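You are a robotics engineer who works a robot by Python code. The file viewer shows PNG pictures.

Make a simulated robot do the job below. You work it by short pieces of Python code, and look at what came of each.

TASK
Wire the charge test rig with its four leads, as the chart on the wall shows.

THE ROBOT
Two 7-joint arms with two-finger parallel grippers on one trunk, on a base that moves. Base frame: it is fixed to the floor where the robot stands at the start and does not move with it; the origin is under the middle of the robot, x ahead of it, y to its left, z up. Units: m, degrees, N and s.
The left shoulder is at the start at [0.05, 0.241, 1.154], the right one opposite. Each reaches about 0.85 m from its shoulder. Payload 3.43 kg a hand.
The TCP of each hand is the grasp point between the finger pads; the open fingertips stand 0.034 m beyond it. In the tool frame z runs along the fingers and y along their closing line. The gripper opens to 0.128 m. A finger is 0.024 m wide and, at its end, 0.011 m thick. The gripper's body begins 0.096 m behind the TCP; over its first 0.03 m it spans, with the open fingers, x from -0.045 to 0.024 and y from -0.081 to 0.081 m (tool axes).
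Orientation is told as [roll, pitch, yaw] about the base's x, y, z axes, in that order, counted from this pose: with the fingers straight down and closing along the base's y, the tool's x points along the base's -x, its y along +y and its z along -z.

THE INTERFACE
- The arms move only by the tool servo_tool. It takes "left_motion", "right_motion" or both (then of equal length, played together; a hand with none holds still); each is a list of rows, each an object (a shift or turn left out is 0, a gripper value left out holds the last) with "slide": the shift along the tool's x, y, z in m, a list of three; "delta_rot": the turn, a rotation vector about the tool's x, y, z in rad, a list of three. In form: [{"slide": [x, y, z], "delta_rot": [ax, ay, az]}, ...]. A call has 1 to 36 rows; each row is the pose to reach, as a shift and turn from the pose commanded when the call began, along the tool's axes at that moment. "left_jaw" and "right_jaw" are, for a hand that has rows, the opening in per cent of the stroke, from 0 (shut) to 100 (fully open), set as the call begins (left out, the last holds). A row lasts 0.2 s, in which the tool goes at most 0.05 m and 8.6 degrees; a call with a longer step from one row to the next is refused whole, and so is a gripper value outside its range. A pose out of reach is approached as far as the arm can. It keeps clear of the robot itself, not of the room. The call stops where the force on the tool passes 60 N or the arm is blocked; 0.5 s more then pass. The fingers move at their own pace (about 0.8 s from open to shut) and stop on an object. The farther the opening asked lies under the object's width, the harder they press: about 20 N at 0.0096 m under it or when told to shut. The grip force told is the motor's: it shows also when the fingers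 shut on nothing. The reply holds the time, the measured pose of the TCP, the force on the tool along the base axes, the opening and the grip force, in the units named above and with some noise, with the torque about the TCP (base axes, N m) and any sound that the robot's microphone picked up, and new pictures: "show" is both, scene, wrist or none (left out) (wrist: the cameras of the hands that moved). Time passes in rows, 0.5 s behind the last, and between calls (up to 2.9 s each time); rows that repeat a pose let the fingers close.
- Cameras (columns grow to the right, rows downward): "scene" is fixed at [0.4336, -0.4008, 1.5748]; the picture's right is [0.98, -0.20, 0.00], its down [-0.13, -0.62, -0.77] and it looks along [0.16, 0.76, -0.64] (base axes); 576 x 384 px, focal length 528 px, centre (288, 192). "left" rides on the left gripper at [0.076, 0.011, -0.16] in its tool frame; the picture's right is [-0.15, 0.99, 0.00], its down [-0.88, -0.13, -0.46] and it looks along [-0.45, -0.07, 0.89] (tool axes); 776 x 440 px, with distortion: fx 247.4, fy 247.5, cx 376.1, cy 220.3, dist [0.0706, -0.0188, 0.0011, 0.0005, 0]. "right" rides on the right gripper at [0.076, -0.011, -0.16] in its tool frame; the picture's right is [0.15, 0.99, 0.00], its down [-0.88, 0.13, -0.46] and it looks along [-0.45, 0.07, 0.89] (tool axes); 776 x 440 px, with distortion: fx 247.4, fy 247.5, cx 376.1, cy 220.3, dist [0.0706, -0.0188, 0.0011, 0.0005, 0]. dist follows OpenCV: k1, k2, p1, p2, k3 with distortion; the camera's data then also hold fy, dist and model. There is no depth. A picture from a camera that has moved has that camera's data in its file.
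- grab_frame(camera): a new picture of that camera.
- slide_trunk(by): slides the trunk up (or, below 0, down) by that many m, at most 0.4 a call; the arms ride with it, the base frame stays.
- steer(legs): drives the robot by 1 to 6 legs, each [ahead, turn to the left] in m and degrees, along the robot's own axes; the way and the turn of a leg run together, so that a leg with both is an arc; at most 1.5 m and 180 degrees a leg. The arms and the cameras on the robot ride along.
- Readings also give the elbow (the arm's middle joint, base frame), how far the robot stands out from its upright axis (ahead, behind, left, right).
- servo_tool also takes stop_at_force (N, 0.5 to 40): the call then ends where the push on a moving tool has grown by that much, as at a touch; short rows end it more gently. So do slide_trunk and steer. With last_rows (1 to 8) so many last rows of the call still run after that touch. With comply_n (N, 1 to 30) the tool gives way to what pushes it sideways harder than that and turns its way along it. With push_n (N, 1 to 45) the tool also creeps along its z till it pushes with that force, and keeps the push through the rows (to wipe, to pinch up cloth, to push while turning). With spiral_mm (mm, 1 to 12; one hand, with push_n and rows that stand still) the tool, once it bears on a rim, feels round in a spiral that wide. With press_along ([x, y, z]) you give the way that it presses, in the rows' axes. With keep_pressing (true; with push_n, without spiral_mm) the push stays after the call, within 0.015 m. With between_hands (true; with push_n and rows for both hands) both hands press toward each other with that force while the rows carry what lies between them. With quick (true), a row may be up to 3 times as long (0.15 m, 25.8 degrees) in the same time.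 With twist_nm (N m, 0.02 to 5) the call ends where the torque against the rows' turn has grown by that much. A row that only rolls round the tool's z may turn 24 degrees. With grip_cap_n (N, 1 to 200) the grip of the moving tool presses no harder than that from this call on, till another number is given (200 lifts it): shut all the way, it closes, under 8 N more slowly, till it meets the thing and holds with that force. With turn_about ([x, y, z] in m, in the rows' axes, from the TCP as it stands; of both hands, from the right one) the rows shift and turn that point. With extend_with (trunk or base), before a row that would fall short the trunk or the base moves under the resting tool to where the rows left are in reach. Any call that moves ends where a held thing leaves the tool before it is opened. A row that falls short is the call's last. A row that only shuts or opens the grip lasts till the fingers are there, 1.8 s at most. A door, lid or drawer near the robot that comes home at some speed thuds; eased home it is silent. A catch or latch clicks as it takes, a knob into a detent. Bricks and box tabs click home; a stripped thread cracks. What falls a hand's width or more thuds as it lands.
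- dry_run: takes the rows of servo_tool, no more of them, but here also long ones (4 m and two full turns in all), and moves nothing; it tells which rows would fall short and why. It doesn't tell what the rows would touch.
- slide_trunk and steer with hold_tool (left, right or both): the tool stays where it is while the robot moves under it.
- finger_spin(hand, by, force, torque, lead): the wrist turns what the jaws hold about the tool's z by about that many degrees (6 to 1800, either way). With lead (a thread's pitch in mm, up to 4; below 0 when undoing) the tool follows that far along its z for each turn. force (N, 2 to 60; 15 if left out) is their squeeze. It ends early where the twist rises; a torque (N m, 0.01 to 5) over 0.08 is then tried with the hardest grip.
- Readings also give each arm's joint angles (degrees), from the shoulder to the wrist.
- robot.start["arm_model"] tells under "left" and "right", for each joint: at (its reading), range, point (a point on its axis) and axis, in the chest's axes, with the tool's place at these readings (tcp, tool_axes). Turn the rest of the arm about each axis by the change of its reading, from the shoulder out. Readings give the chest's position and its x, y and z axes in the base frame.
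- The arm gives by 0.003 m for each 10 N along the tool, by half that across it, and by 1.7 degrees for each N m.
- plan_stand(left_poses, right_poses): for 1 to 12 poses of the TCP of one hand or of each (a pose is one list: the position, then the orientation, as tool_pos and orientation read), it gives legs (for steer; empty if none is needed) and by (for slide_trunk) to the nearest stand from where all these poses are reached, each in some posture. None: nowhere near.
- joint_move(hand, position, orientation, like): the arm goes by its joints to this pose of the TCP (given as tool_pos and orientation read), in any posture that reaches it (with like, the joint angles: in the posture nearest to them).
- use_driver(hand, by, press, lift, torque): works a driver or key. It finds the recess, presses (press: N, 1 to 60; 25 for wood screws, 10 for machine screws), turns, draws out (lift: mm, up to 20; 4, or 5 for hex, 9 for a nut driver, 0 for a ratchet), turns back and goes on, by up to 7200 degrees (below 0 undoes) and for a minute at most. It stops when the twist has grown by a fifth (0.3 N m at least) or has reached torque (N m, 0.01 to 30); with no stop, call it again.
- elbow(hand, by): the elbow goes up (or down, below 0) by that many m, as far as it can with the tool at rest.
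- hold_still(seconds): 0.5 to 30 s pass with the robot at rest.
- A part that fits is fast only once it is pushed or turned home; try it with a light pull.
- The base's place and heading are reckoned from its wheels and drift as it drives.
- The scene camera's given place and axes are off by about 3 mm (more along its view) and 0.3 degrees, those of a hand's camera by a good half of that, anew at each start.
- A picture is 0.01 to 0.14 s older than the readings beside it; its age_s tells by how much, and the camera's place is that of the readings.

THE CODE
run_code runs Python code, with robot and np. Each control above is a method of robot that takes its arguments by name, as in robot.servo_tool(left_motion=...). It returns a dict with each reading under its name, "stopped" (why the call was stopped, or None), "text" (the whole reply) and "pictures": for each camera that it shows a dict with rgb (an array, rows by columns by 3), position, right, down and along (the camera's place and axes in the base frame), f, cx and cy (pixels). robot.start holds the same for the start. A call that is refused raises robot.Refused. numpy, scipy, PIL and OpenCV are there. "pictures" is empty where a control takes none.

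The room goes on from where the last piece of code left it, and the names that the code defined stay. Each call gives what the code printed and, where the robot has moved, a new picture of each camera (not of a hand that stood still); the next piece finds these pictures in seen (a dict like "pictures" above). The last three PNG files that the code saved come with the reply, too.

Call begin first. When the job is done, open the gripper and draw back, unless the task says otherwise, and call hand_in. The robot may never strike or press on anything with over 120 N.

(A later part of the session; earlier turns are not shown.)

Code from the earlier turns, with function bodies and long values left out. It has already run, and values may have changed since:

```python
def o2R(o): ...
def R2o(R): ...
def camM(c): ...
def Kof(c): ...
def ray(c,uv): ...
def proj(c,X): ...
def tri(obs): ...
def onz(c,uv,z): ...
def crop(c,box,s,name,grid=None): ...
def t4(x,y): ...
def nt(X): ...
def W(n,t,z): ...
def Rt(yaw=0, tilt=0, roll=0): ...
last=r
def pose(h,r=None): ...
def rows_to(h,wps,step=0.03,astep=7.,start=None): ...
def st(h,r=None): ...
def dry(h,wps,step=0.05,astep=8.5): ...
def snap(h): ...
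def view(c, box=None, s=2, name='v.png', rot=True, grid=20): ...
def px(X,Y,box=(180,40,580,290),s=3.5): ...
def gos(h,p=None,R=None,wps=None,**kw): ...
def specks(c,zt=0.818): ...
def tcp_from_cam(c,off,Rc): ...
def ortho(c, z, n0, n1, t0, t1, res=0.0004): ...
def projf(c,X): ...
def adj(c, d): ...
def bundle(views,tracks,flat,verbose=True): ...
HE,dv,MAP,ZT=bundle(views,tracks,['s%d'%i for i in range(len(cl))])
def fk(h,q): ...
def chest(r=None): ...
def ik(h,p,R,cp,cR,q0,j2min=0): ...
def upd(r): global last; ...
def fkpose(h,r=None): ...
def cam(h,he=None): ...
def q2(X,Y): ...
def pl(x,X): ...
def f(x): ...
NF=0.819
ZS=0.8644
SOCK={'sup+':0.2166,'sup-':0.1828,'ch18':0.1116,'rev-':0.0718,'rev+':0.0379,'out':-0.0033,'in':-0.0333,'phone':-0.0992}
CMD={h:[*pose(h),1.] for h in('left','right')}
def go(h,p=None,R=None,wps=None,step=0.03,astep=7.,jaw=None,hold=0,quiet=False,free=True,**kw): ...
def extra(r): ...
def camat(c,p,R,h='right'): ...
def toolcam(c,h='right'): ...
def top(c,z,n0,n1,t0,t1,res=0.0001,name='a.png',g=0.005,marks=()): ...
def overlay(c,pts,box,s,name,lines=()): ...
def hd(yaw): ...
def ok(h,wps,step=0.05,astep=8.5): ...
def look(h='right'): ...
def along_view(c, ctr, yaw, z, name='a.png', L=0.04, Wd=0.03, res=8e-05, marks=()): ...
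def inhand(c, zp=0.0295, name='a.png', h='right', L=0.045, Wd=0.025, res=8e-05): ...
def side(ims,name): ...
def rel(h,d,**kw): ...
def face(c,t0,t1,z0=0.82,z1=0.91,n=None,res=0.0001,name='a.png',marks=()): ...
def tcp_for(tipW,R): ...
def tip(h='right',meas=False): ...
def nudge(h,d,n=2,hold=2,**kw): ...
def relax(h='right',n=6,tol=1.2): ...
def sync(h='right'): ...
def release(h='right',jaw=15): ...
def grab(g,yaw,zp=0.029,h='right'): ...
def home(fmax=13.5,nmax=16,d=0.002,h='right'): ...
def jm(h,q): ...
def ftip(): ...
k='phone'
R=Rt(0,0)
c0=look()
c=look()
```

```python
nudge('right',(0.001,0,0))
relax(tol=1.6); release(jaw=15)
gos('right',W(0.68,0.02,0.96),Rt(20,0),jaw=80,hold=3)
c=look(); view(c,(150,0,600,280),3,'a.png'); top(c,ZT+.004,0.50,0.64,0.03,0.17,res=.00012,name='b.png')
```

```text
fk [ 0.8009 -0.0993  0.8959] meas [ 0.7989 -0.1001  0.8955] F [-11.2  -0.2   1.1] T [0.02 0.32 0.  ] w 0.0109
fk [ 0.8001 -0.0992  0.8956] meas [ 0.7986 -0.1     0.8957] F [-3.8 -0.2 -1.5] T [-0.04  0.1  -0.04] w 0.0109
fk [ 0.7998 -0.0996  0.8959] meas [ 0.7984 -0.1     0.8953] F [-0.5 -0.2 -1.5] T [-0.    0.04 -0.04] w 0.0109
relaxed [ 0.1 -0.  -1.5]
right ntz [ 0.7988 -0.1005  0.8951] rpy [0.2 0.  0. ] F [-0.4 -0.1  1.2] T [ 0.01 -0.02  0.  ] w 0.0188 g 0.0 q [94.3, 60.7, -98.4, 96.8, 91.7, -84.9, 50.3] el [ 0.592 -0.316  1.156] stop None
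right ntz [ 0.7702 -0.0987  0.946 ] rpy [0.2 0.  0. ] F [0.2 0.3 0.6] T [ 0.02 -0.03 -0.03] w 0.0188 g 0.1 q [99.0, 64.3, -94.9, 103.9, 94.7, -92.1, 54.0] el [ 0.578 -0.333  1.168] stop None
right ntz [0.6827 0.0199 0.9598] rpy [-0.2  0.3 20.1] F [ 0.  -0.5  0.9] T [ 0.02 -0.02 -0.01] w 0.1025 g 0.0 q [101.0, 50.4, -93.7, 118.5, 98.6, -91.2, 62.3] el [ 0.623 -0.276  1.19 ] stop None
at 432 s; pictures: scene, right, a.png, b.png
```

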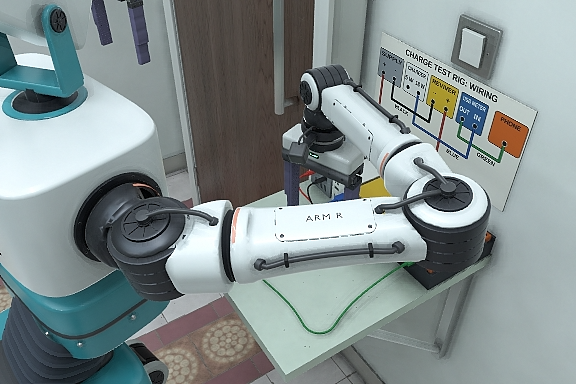

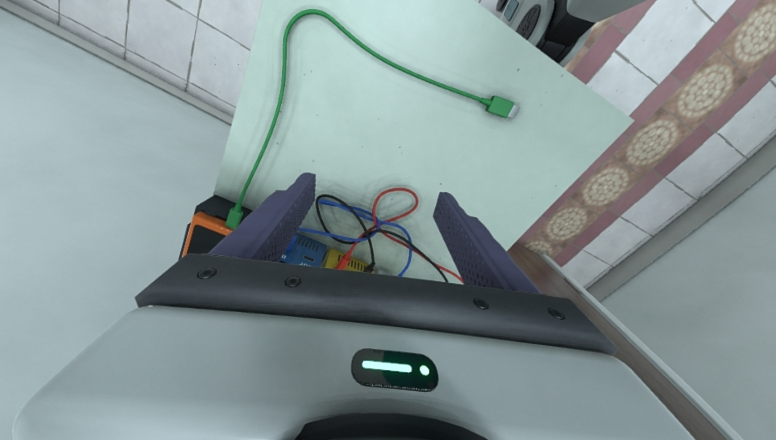

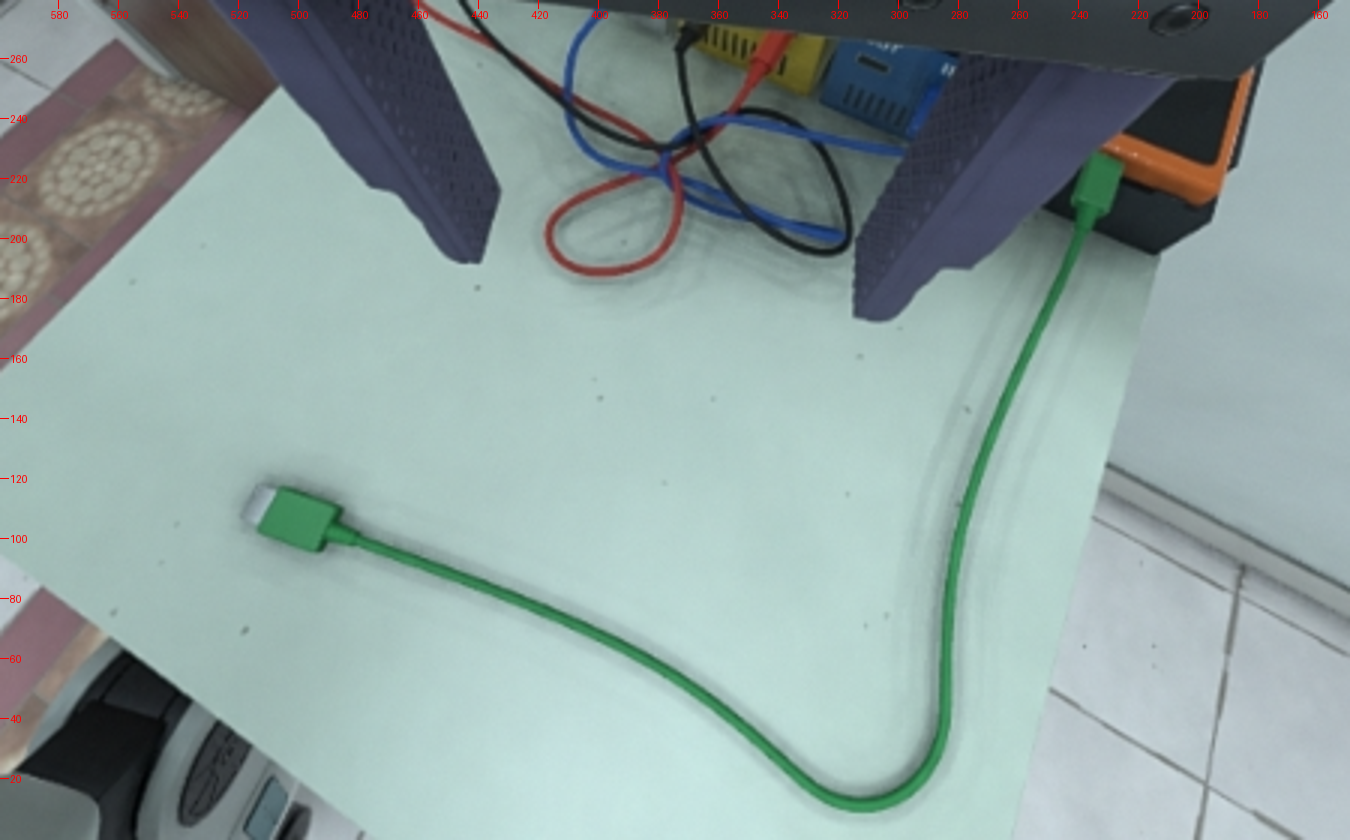

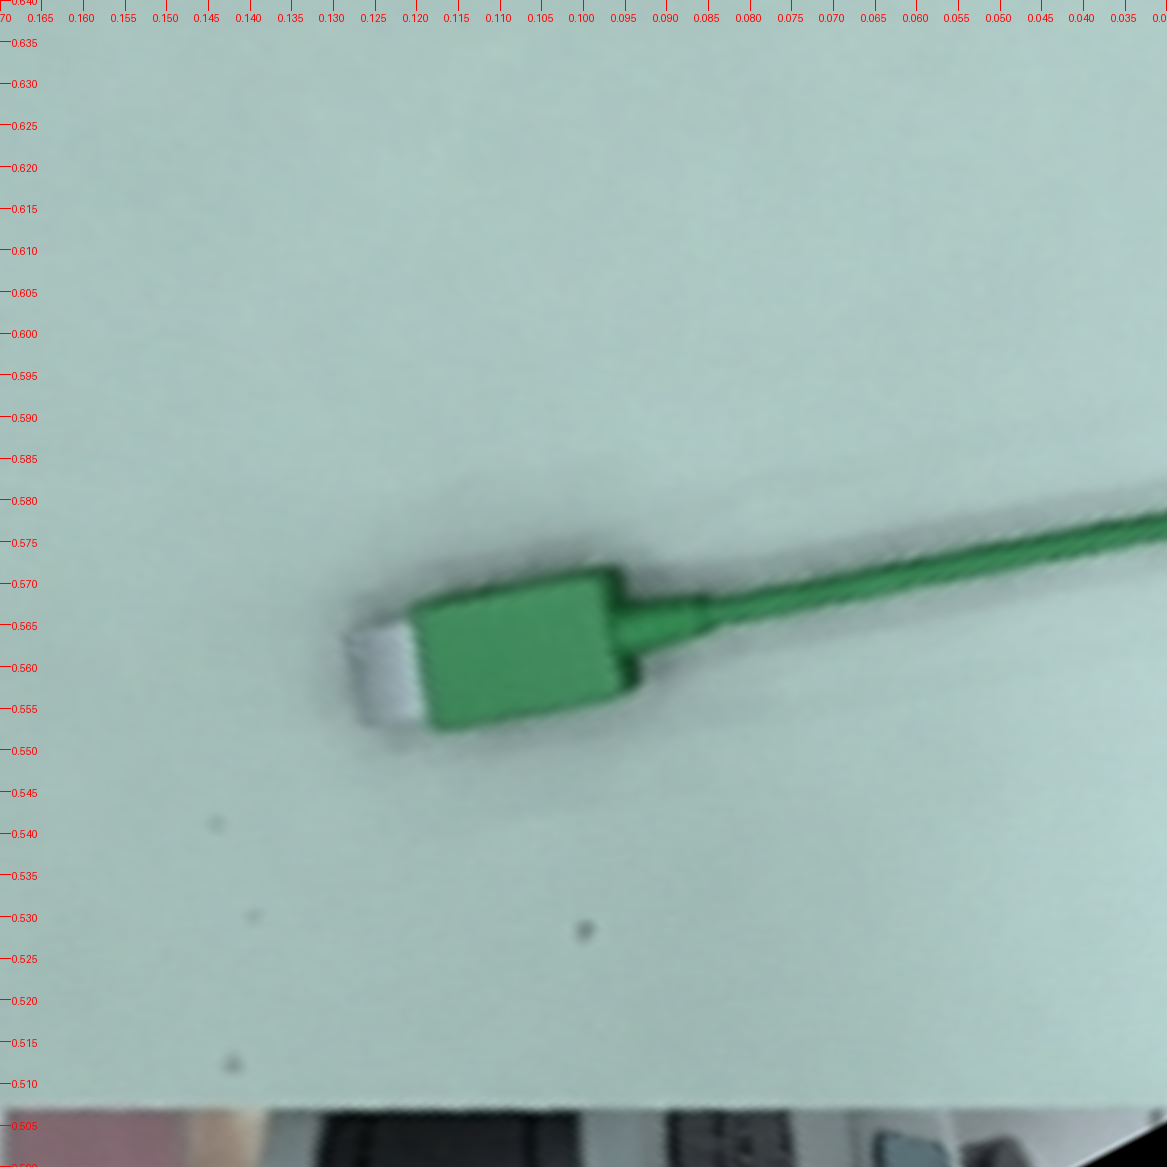

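```python
yaw=100.5; front=np.array([0.5612,0.118,0]); g=front-0.015*hd(yaw)
gos('right',wps=[(W(g[0]+.02,g[1],0.93),Rt(yaw,0)),(W(g[0],g[1],0.90),Rt(yaw,0)),(W(g[0],g[1],ZT+.034+.018),None)],jaw=19,hold=3,step=0.012)
c=look(); along_view(c,g,yaw,ZT+.004); print(nt(CMD['right'][0]),g)
```

```text
right ntz [0.5652 0.1043 0.8726] rpy [  0.2   0.1 100.2] F [-0.1 -0.2 -1. ] T [-0.02 -0.    0.  ] w 0.024 g 0.0 q [90.5, 30.9, -98.5, 130.2, 85.1, -83.4, 13.8] el [ 0.67  -0.178  1.145] stop None
[0.5643 0.1036 0.8718] [0.5639 0.1033 0.    ]
at 437 s; pictures: scene, right, a.png
```

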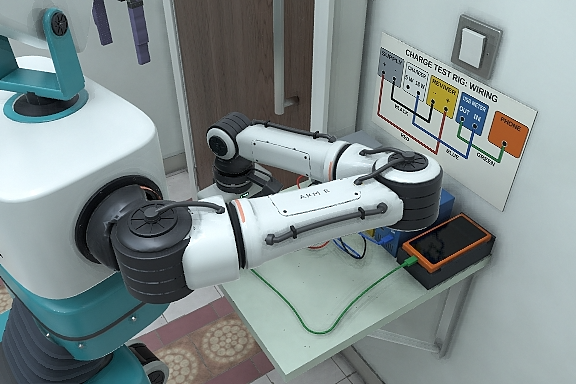

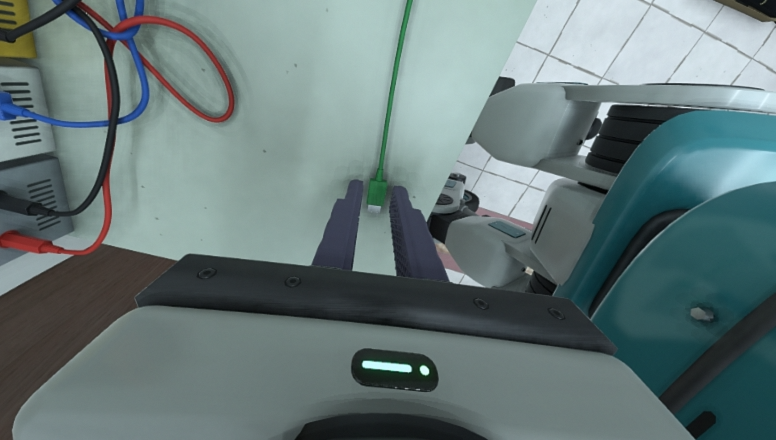

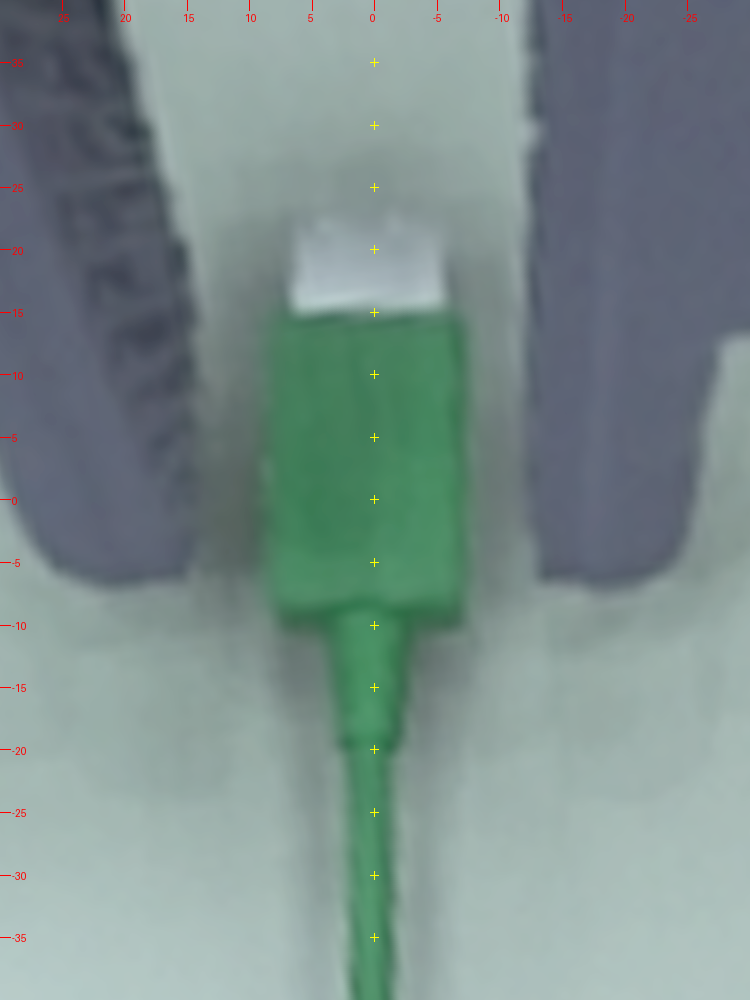

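```python
g=g-0.002*hd(yaw)+0.0003*hd(yaw+90)
ca,cb=grab(g,yaw,0.030)
```

```text
right ntz [0.5639 0.101  0.8538] rpy [  0.2   0.1 100.2] F [ 0.4 -0.3  0.4] T [-0.02  0.02  0.03] w 0.024 g 0.1 q [88.4, 31.3, -100.5, 130.1, 81.7, -82.2, 13.7] el [ 0.666 -0.179  1.13 ] stop stopped in row 8 (right hand): the force on the tool changed by as much as was asked; the commanded pose now lies on the row's line, as far along as the tool got
[0.5638 0.1007 0.8527]
right ntz [0.5639 0.101  0.8538] rpy [  0.2   0.1 100.2] F [-0.3 -0.4 -0.8] T [ 0.    0.   -0.01] w 0.015 g 20.5 q [88.4, 31.3, -100.5, 130.1, 81.7, -82.2, 13.7] el [ 0.666 -0.179  1.13 ] stop None
at 443 s; pictures: scene, right, a.png
```

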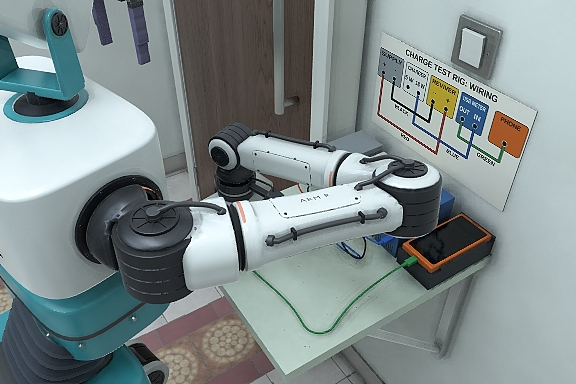

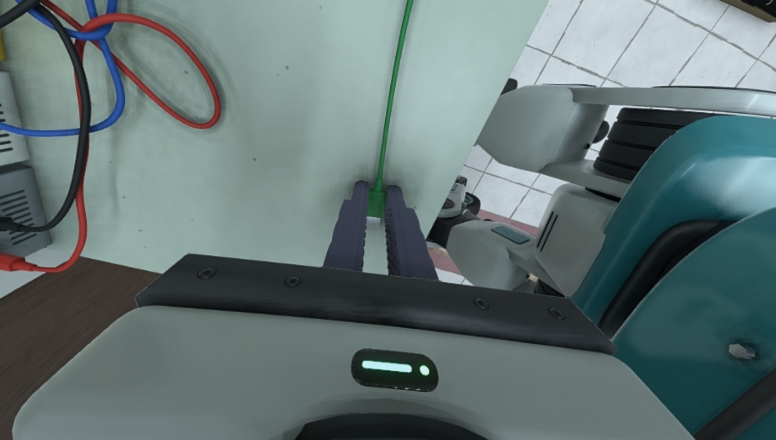

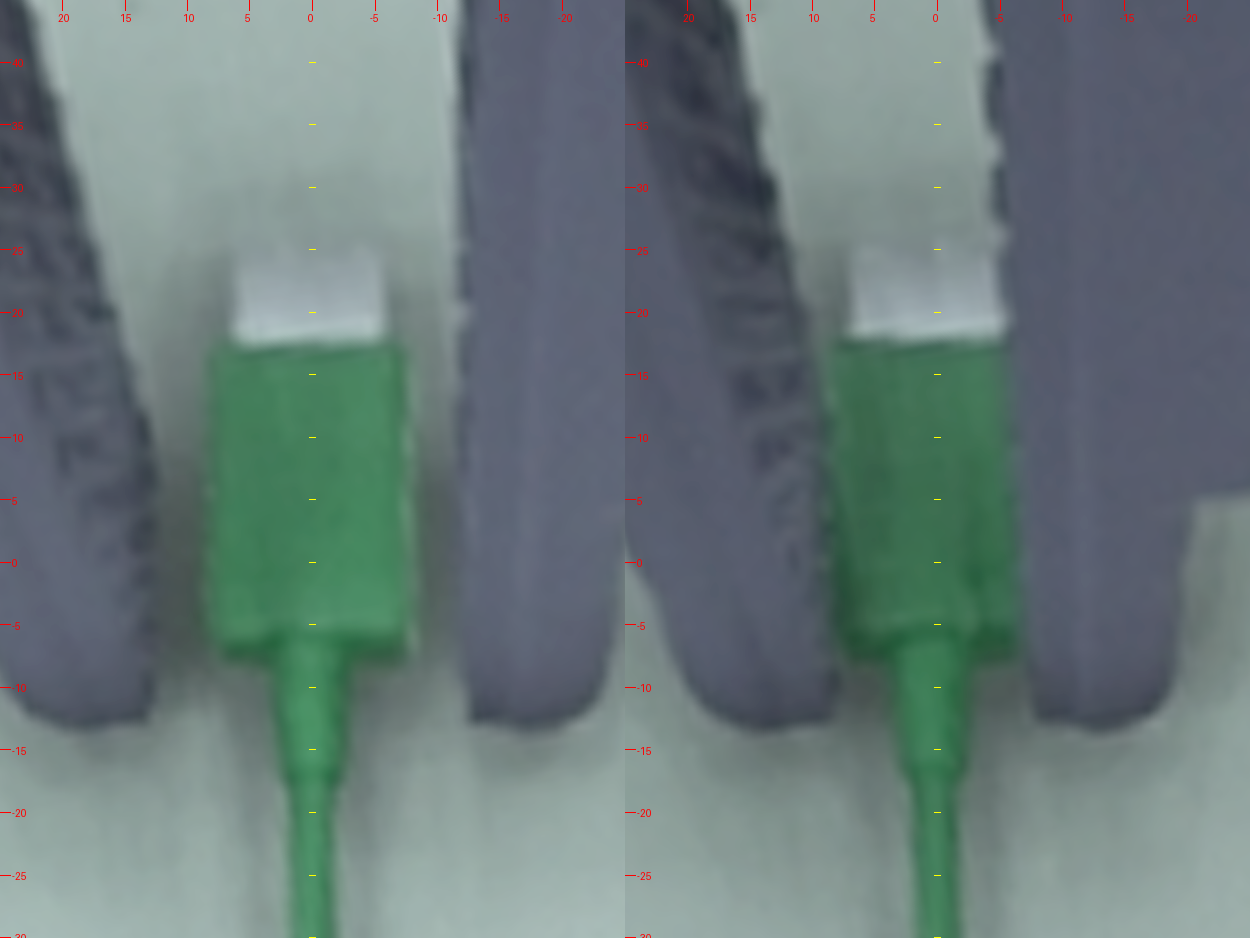

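```python
TIP=np.array([-0.0251,0.0008,0.0301]); k='out'; R=Rt(0,0)
gos('right',wps=[(W(0.58,0.103,0.89),Rt(95,0)),(W(0.68,0.07,0.935),Rt(45,0))],step=0.009,astep=5,stop_at_force=4)
assert not last['stopped']
gos('right',wps=[(W(0.75,0.015,0.935),Rt(10,0)),(W(0.787,-0.004,0.925),R)],step=0.008,astep=5,hold=2,stop_at_force=4)
c=look(); view(c,(260,100,500,280),5.5,'b.png',grid=10); ch=c
side([inhand(c,.030,name=None),face(c,SOCK[k]-.045,SOCK[k]+.05,name=None)],'a.png')
```

```text
right ntz [0.6811 0.069  0.9354] rpy [-0.3 -0.5 45.2] F [0.1 1.4 0.3] T [ 0.01  0.01 -0.01] w 0.015 g 19.9 q [97.5, 41.5, -93.0, 115.1, 95.4, -89.2, 42.7] el [ 0.648 -0.233  1.173] stop None
right ntz [ 0.7877 -0.0045  0.9259] rpy [ 0.1 -0.2  0.2] F [ 0.4  0.2 -0.7] T [-0.03  0.    0.02] w 0.015 g 19.6 q [94.7, 48.2, -93.9, 97.1, 92.9, -89.1, 63.1] el [ 0.634 -0.26   1.165] stop None
at 455 s; pictures: scene, right, b.png, a.png
```

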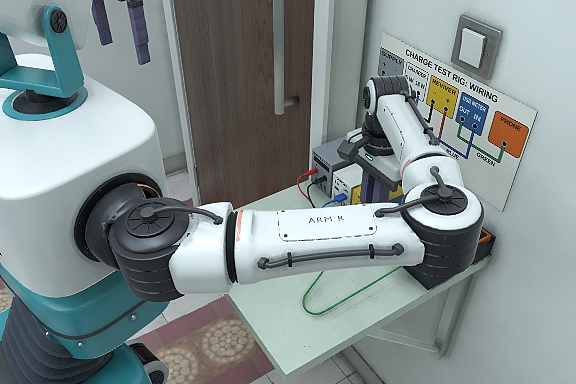

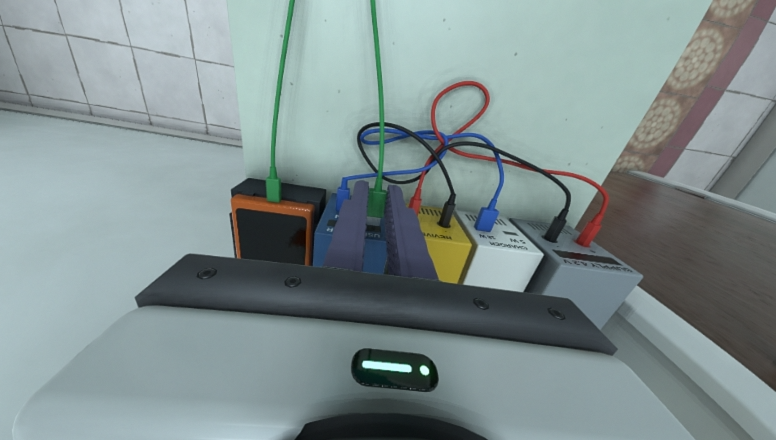

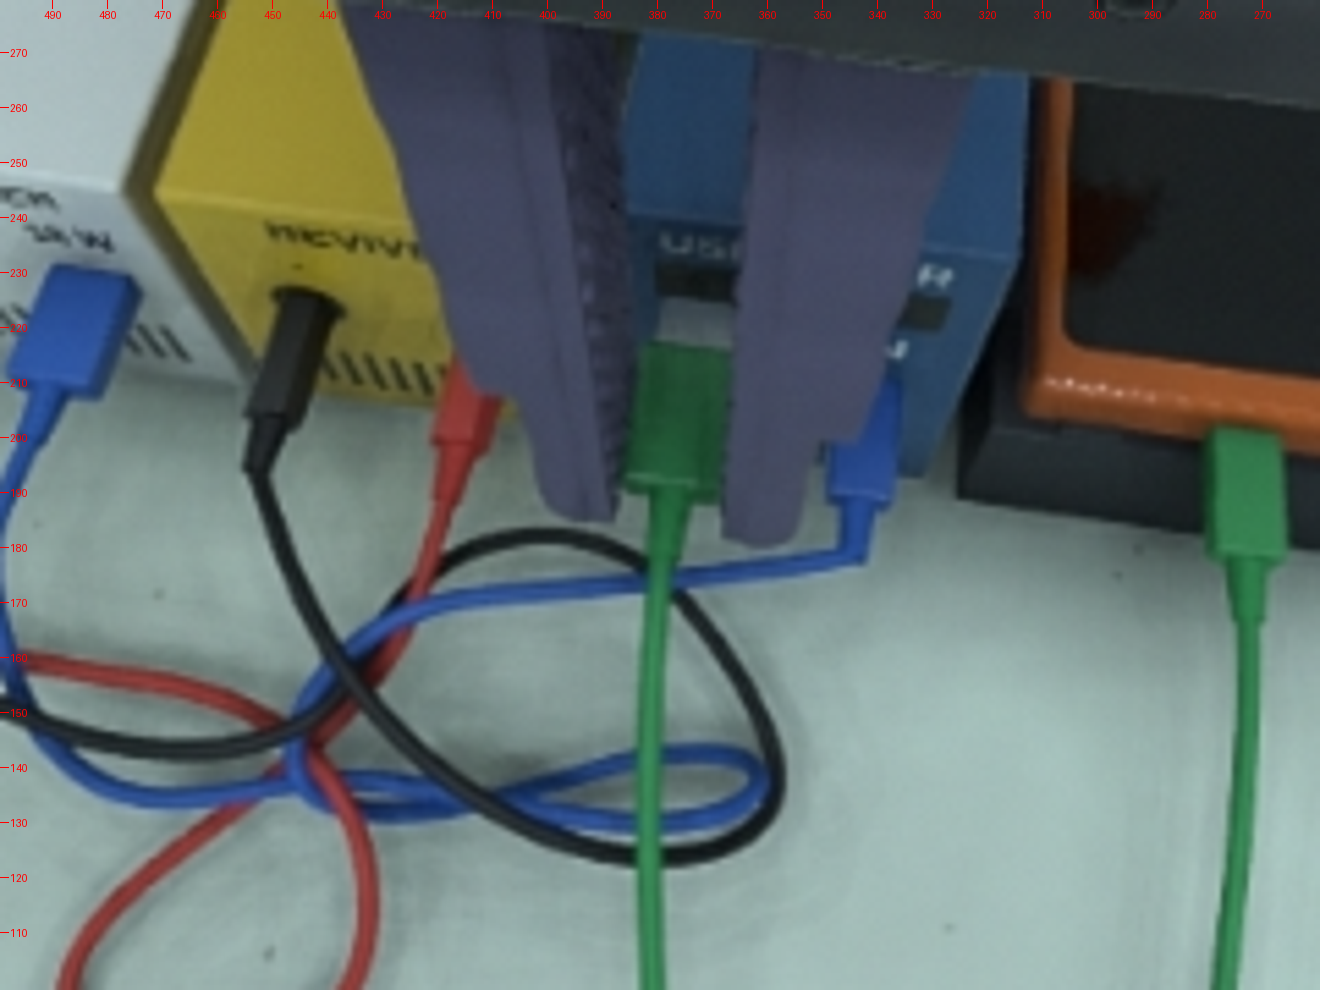

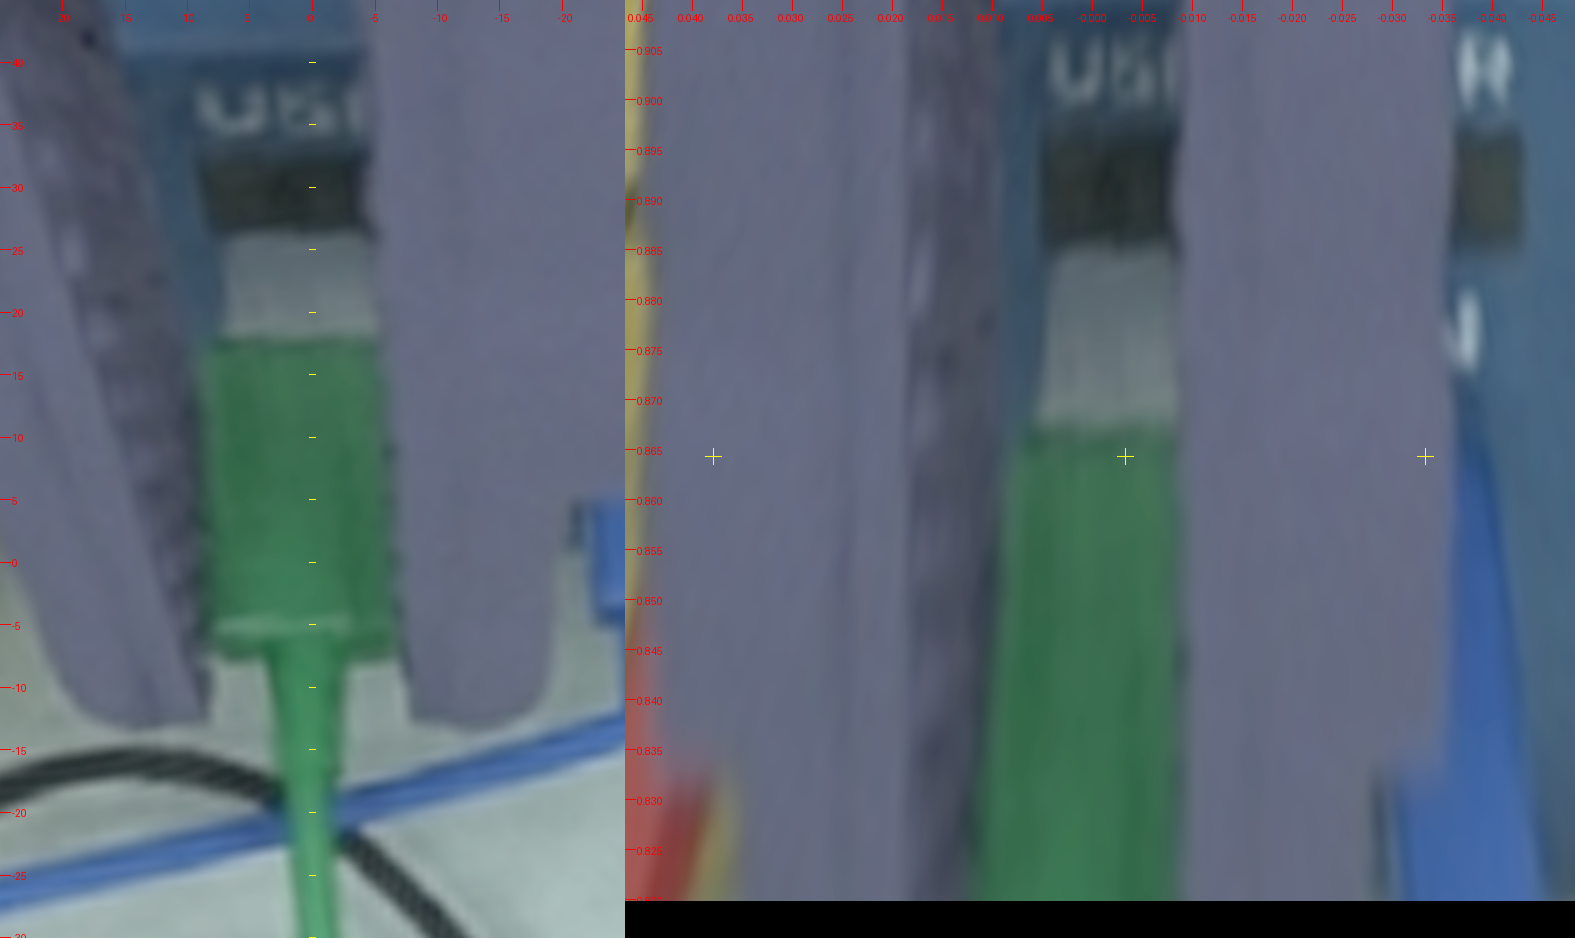

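```python
go('right',tcp_for(W(NF-.004,SOCK[k],ZS+.015),R),R,step=0.004,hold=1,stop_at_force=3)
assert not last['stopped']
go('right',tcp_for(W(NF-.004,SOCK[k],ZS),R),R,step=0.0015,hold=3,stop_at_force=3)
c=look(); print(tip(),ftip(),tip(meas=True)); view(c,(260,100,500,280),5.5,'b.png',grid=10)
side([inhand(c,.030,name=None),face(c,SOCK[k]-.045,SOCK[k]+.05,name=None)],'a.png')
```

```text
right ntz [ 0.7894 -0.0022  0.9098] rpy [ 0.1 -0.2  0.2] F [-0.  -0.1  0.2] T [-0.   -0.01  0.02] w 0.015 g 20.0 q [92.9, 47.7, -94.4, 96.3, 91.5, -87.4, 62.8] el [ 0.637 -0.262  1.157] stop None
right ntz [ 0.7888 -0.0043  0.8939] rpy [ 0.1 -0.2  0.2] F [-0.7  0.3  1.2] T [-0.02  0.02  0.01] w 0.015 g 19.3 q [91.3, 47.8, -94.9, 96.4, 90.2, -85.8, 62.9] el [ 0.636 -0.263  1.151] stop None
[ 0.8148 -0.0033  0.8643] [ 0.8147 -0.0013  0.8642] [ 0.814  -0.0034  0.8639]
at 460 s; pictures: scene, right, b.png, a.png
```

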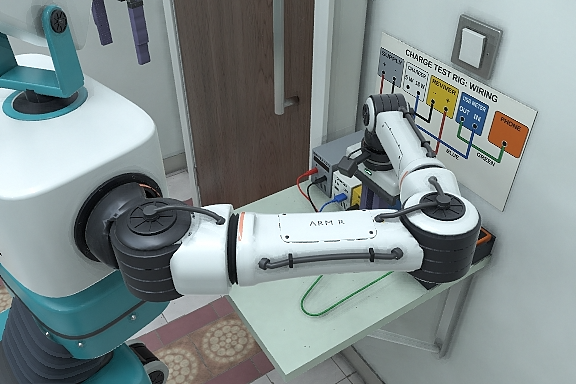

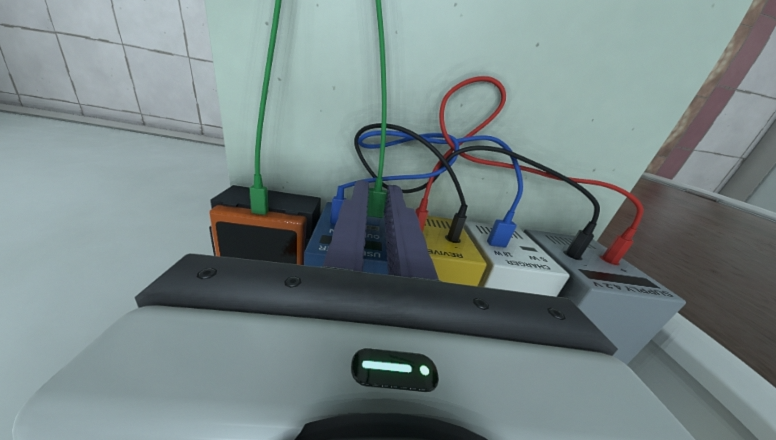

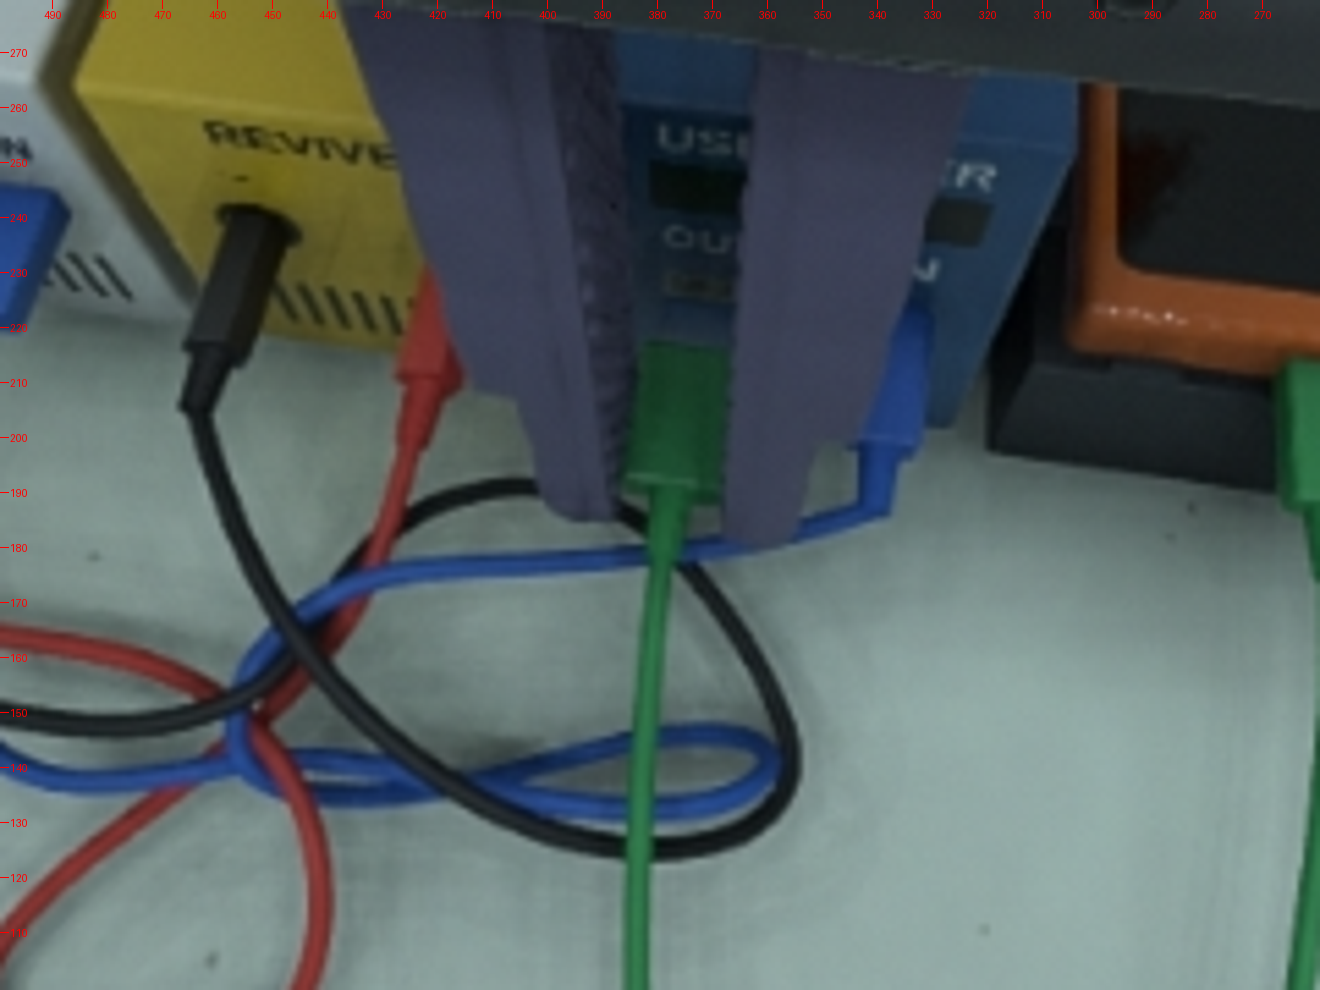

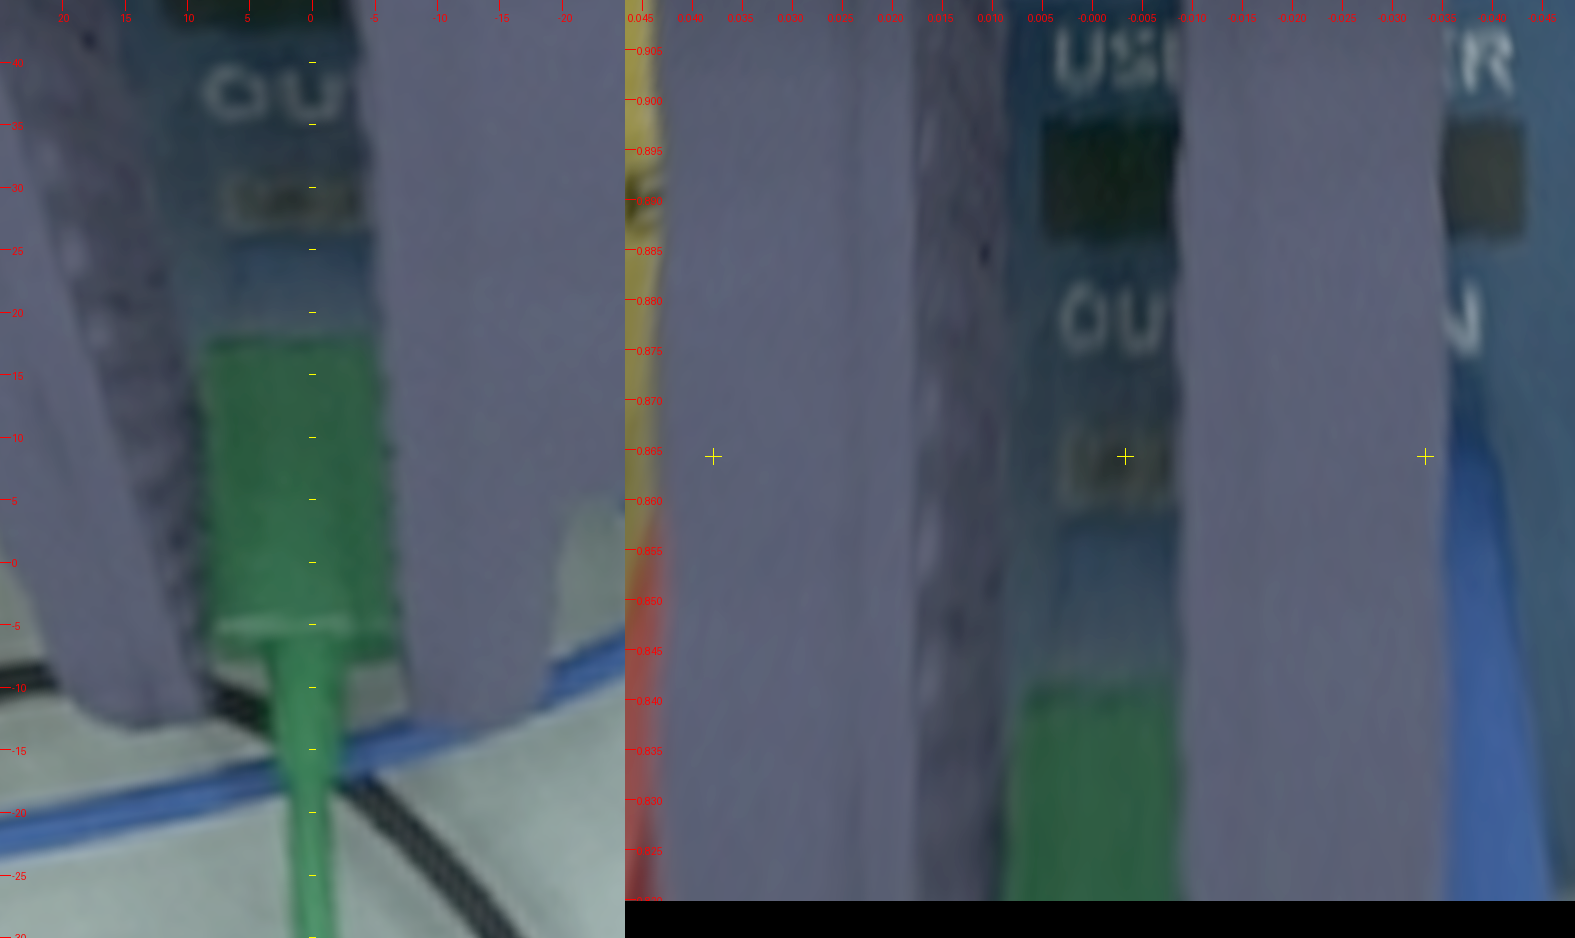

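```python
r=rel('right',(0.008,-0.0002,0.0002),step=0.0005,stop_at_force=3.5); print(tip(meas=True),ftip())
c0=look()
home(fmax=11,d=0.0015,nmax=14)
c=look(); side([inhand(c0,.03,name=None),inhand(c,.03,name=None)],'a.png'); print(tip(meas=True),ftip())
```

```text
right ntz [ 0.7933 -0.0038  0.8947] rpy [0.1 0.  0.1] F [-0.2 -0.   0.7] T [ 0.    0.03 -0.06] w 0.015 g 19.9 q [91.1, 47.3, -94.6, 94.9, 90.5, -86.1, 62.0] el [ 0.639 -0.26   1.152] stop stopped in row 13 (right hand): the force on the tool changed by as much as was asked; the commanded pose now lies on the row's line, as far along as the tool got
   >> stopped in row 13 (right hand): the force on the tool changed by as much as was asked; the commanded pose now lies on the row's line, as far along as the tool got
[ 0.8184 -0.0029  0.8646] [ 0.819  -0.0015  0.8643]
fk [ 0.794  -0.0018  0.8947] meas [ 0.7936 -0.0034  0.8948] F [-5.5 -1.9 -0.2] T [-0.07  0.09 -0.04] w 0.015
fk [ 0.7948 -0.0029  0.8947] meas [ 0.7947 -0.0044  0.8948] F [-3.6 -0.9  0.5] T [-0.01  0.14  0.  ] w 0.015
fk [ 0.7954 -0.0028  0.8945] meas [ 0.7955 -0.0033  0.896 ] F [-6.2 -0.1 -0.6] T [-0.03  0.25 -0.01] w 0.015
fk [ 0.7966 -0.0043  0.8958] meas [ 0.7958 -0.0048  0.8947] F [-8.4 -1.4  0.6] T [-0.07  0.18 -0.07] w 0.015
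fk [ 0.7968 -0.0043  0.8956] meas [ 0.7962 -0.0049  0.8947] F [-9.5 -0.5  1.8] T [-0.04  0.25 -0.04] w 0.015
fk [ 0.7973 -0.0037  0.8957] meas [ 0.7969 -0.0037  0.895 ] F [-10.2  -2.8   2. ] T [-0.08  0.31 -0.05] w 0.015
fk [ 0.8005 -0.0038  0.8955] meas [ 0.8006 -0.0044  0.8944] F [-7.9 -0.5  0.4] T [-0.01  0.22 -0.01] w 0.015
   >> heard: snap
fk [ 0.8017 -0.0036  0.8962] meas [ 0.8016 -0.0027  0.8949] F [-8.1 -1.7  1.2] T [-0.06  0.21 -0.03] w 0.015
fk [ 0.8015 -0.0037  0.8956] meas [ 0.8022 -0.0026  0.895 ] F [-10.9  -2.2   1.9] T [-0.07  0.3  -0.06] w 0.0149
fk [ 0.8022 -0.0036  0.8963] meas [ 0.8023 -0.0037  0.895 ] F [-13.1  -0.1   1.8] T [-0.02  0.36 -0.04] w 0.0149
[ 0.8268 -0.0028  0.8644] [ 0.8268 -0.0026  0.8658]
at 472 s; pictures: scene, right, a.png
```

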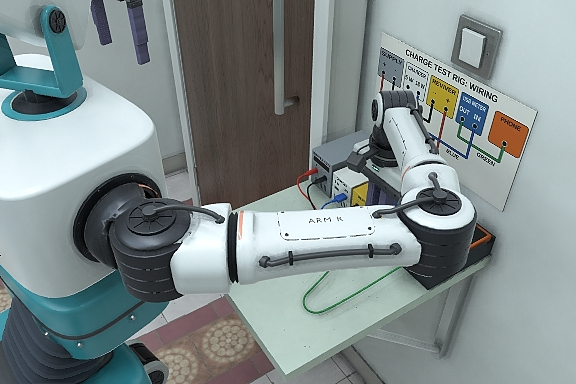

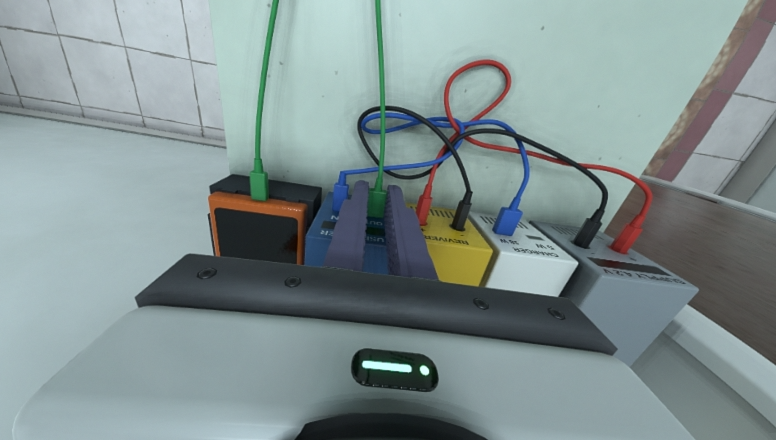

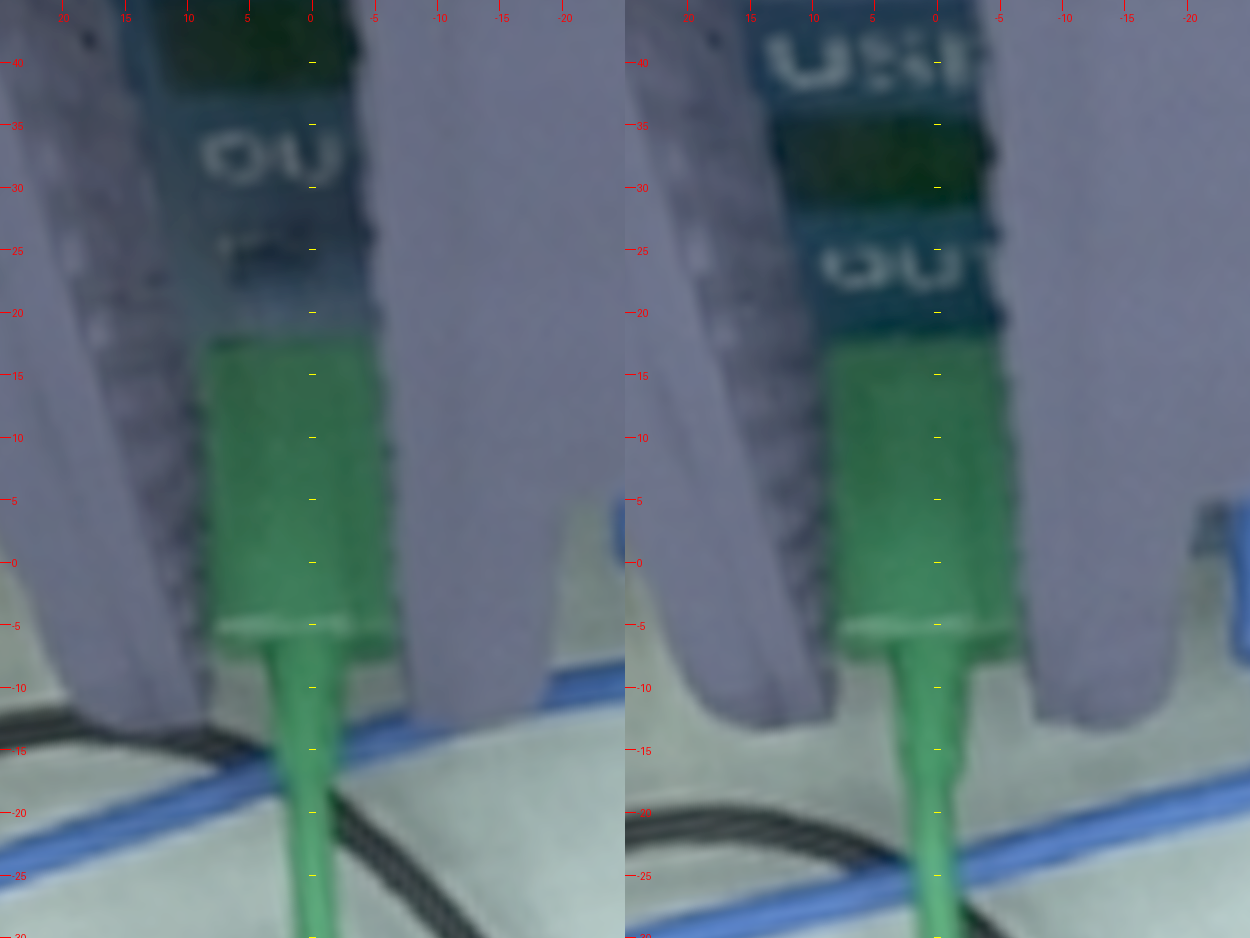

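```python
nudge('right',(0.0012,0,0))
relax(tol=1.6)
r=upd(robot.servo_tool(right_motion=[{}]*4,right_jaw=16)); st('right'); sync()
p=CMD['right'][0]
go('right',wps=[(p+W(-0.001,0,0.012),None),(p+W(-0.006,0,0.03),None),(p+W(-0.03,0,0.06),None)],step=0.004,hold=1,stop_at_force=4)
gos('right',W(0.80,-0.03,0.96),Rt(0,0),jaw=100,hold=1) if False else None
gos('right',W(0.75,0.05,0.97),Rt(0,25),jaw=100,hold=3)
c=look(); view(c,(180,40,580,290),3.5,'a.png')
```

```text
fk [ 0.8024 -0.0039  0.8954] meas [ 0.8025 -0.0036  0.895 ] F [-16.5  -1.7   1.8] T [-0.03  0.4  -0.08] w 0.0149
fk [ 0.8034 -0.0041  0.8954] meas [ 0.8022 -0.0036  0.8948] F [-7.6 -0.7 -0.1] T [-0.01  0.23 -0.06] w 0.0149
fk [ 0.803  -0.004   0.8951] meas [ 0.8019 -0.0036  0.8946] F [-2.3 -1.4 -0.8] T [-0.08  0.05 -0.02] w 0.0149
relaxed [-1.6 -1.3  0.1]
right ntz [ 0.8023 -0.0032  0.8949] rpy [0. 0. 0.] F [-0.6 -0.2  0. ] T [ 0.04 -0.01  0.01] w 0.0199 g 0.0 q [90.8, 46.4, -94.1, 92.6, 90.5, -86.5, 60.6] el [ 0.638 -0.253  1.15 ] stop None
right ntz [ 0.7706 -0.0051  0.9549] rpy [0. 0. 0.] F [ 0.2 -0.2 -0.4] T [0.02 0.02 0.  ] w 0.0199 g 0.0 q [96.1, 49.3, -90.2, 100.3, 94.8, -93.8, 65.6] el [ 0.629 -0.267  1.169] stop None
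right ntz [0.7479 0.049  0.9706] rpy [  0.5 -25.1  -0.4] F [ 0.6 -1.2  0. ] T [0.01 0.07 0.  ] w 0.1282 g 0.2 q [101.0, 45.8, -93.8, 123.2, 73.5, -89.6, 92.1] el [ 0.636 -0.254  1.186] stop None
at 484 s; pictures: scene, right, a.png
```

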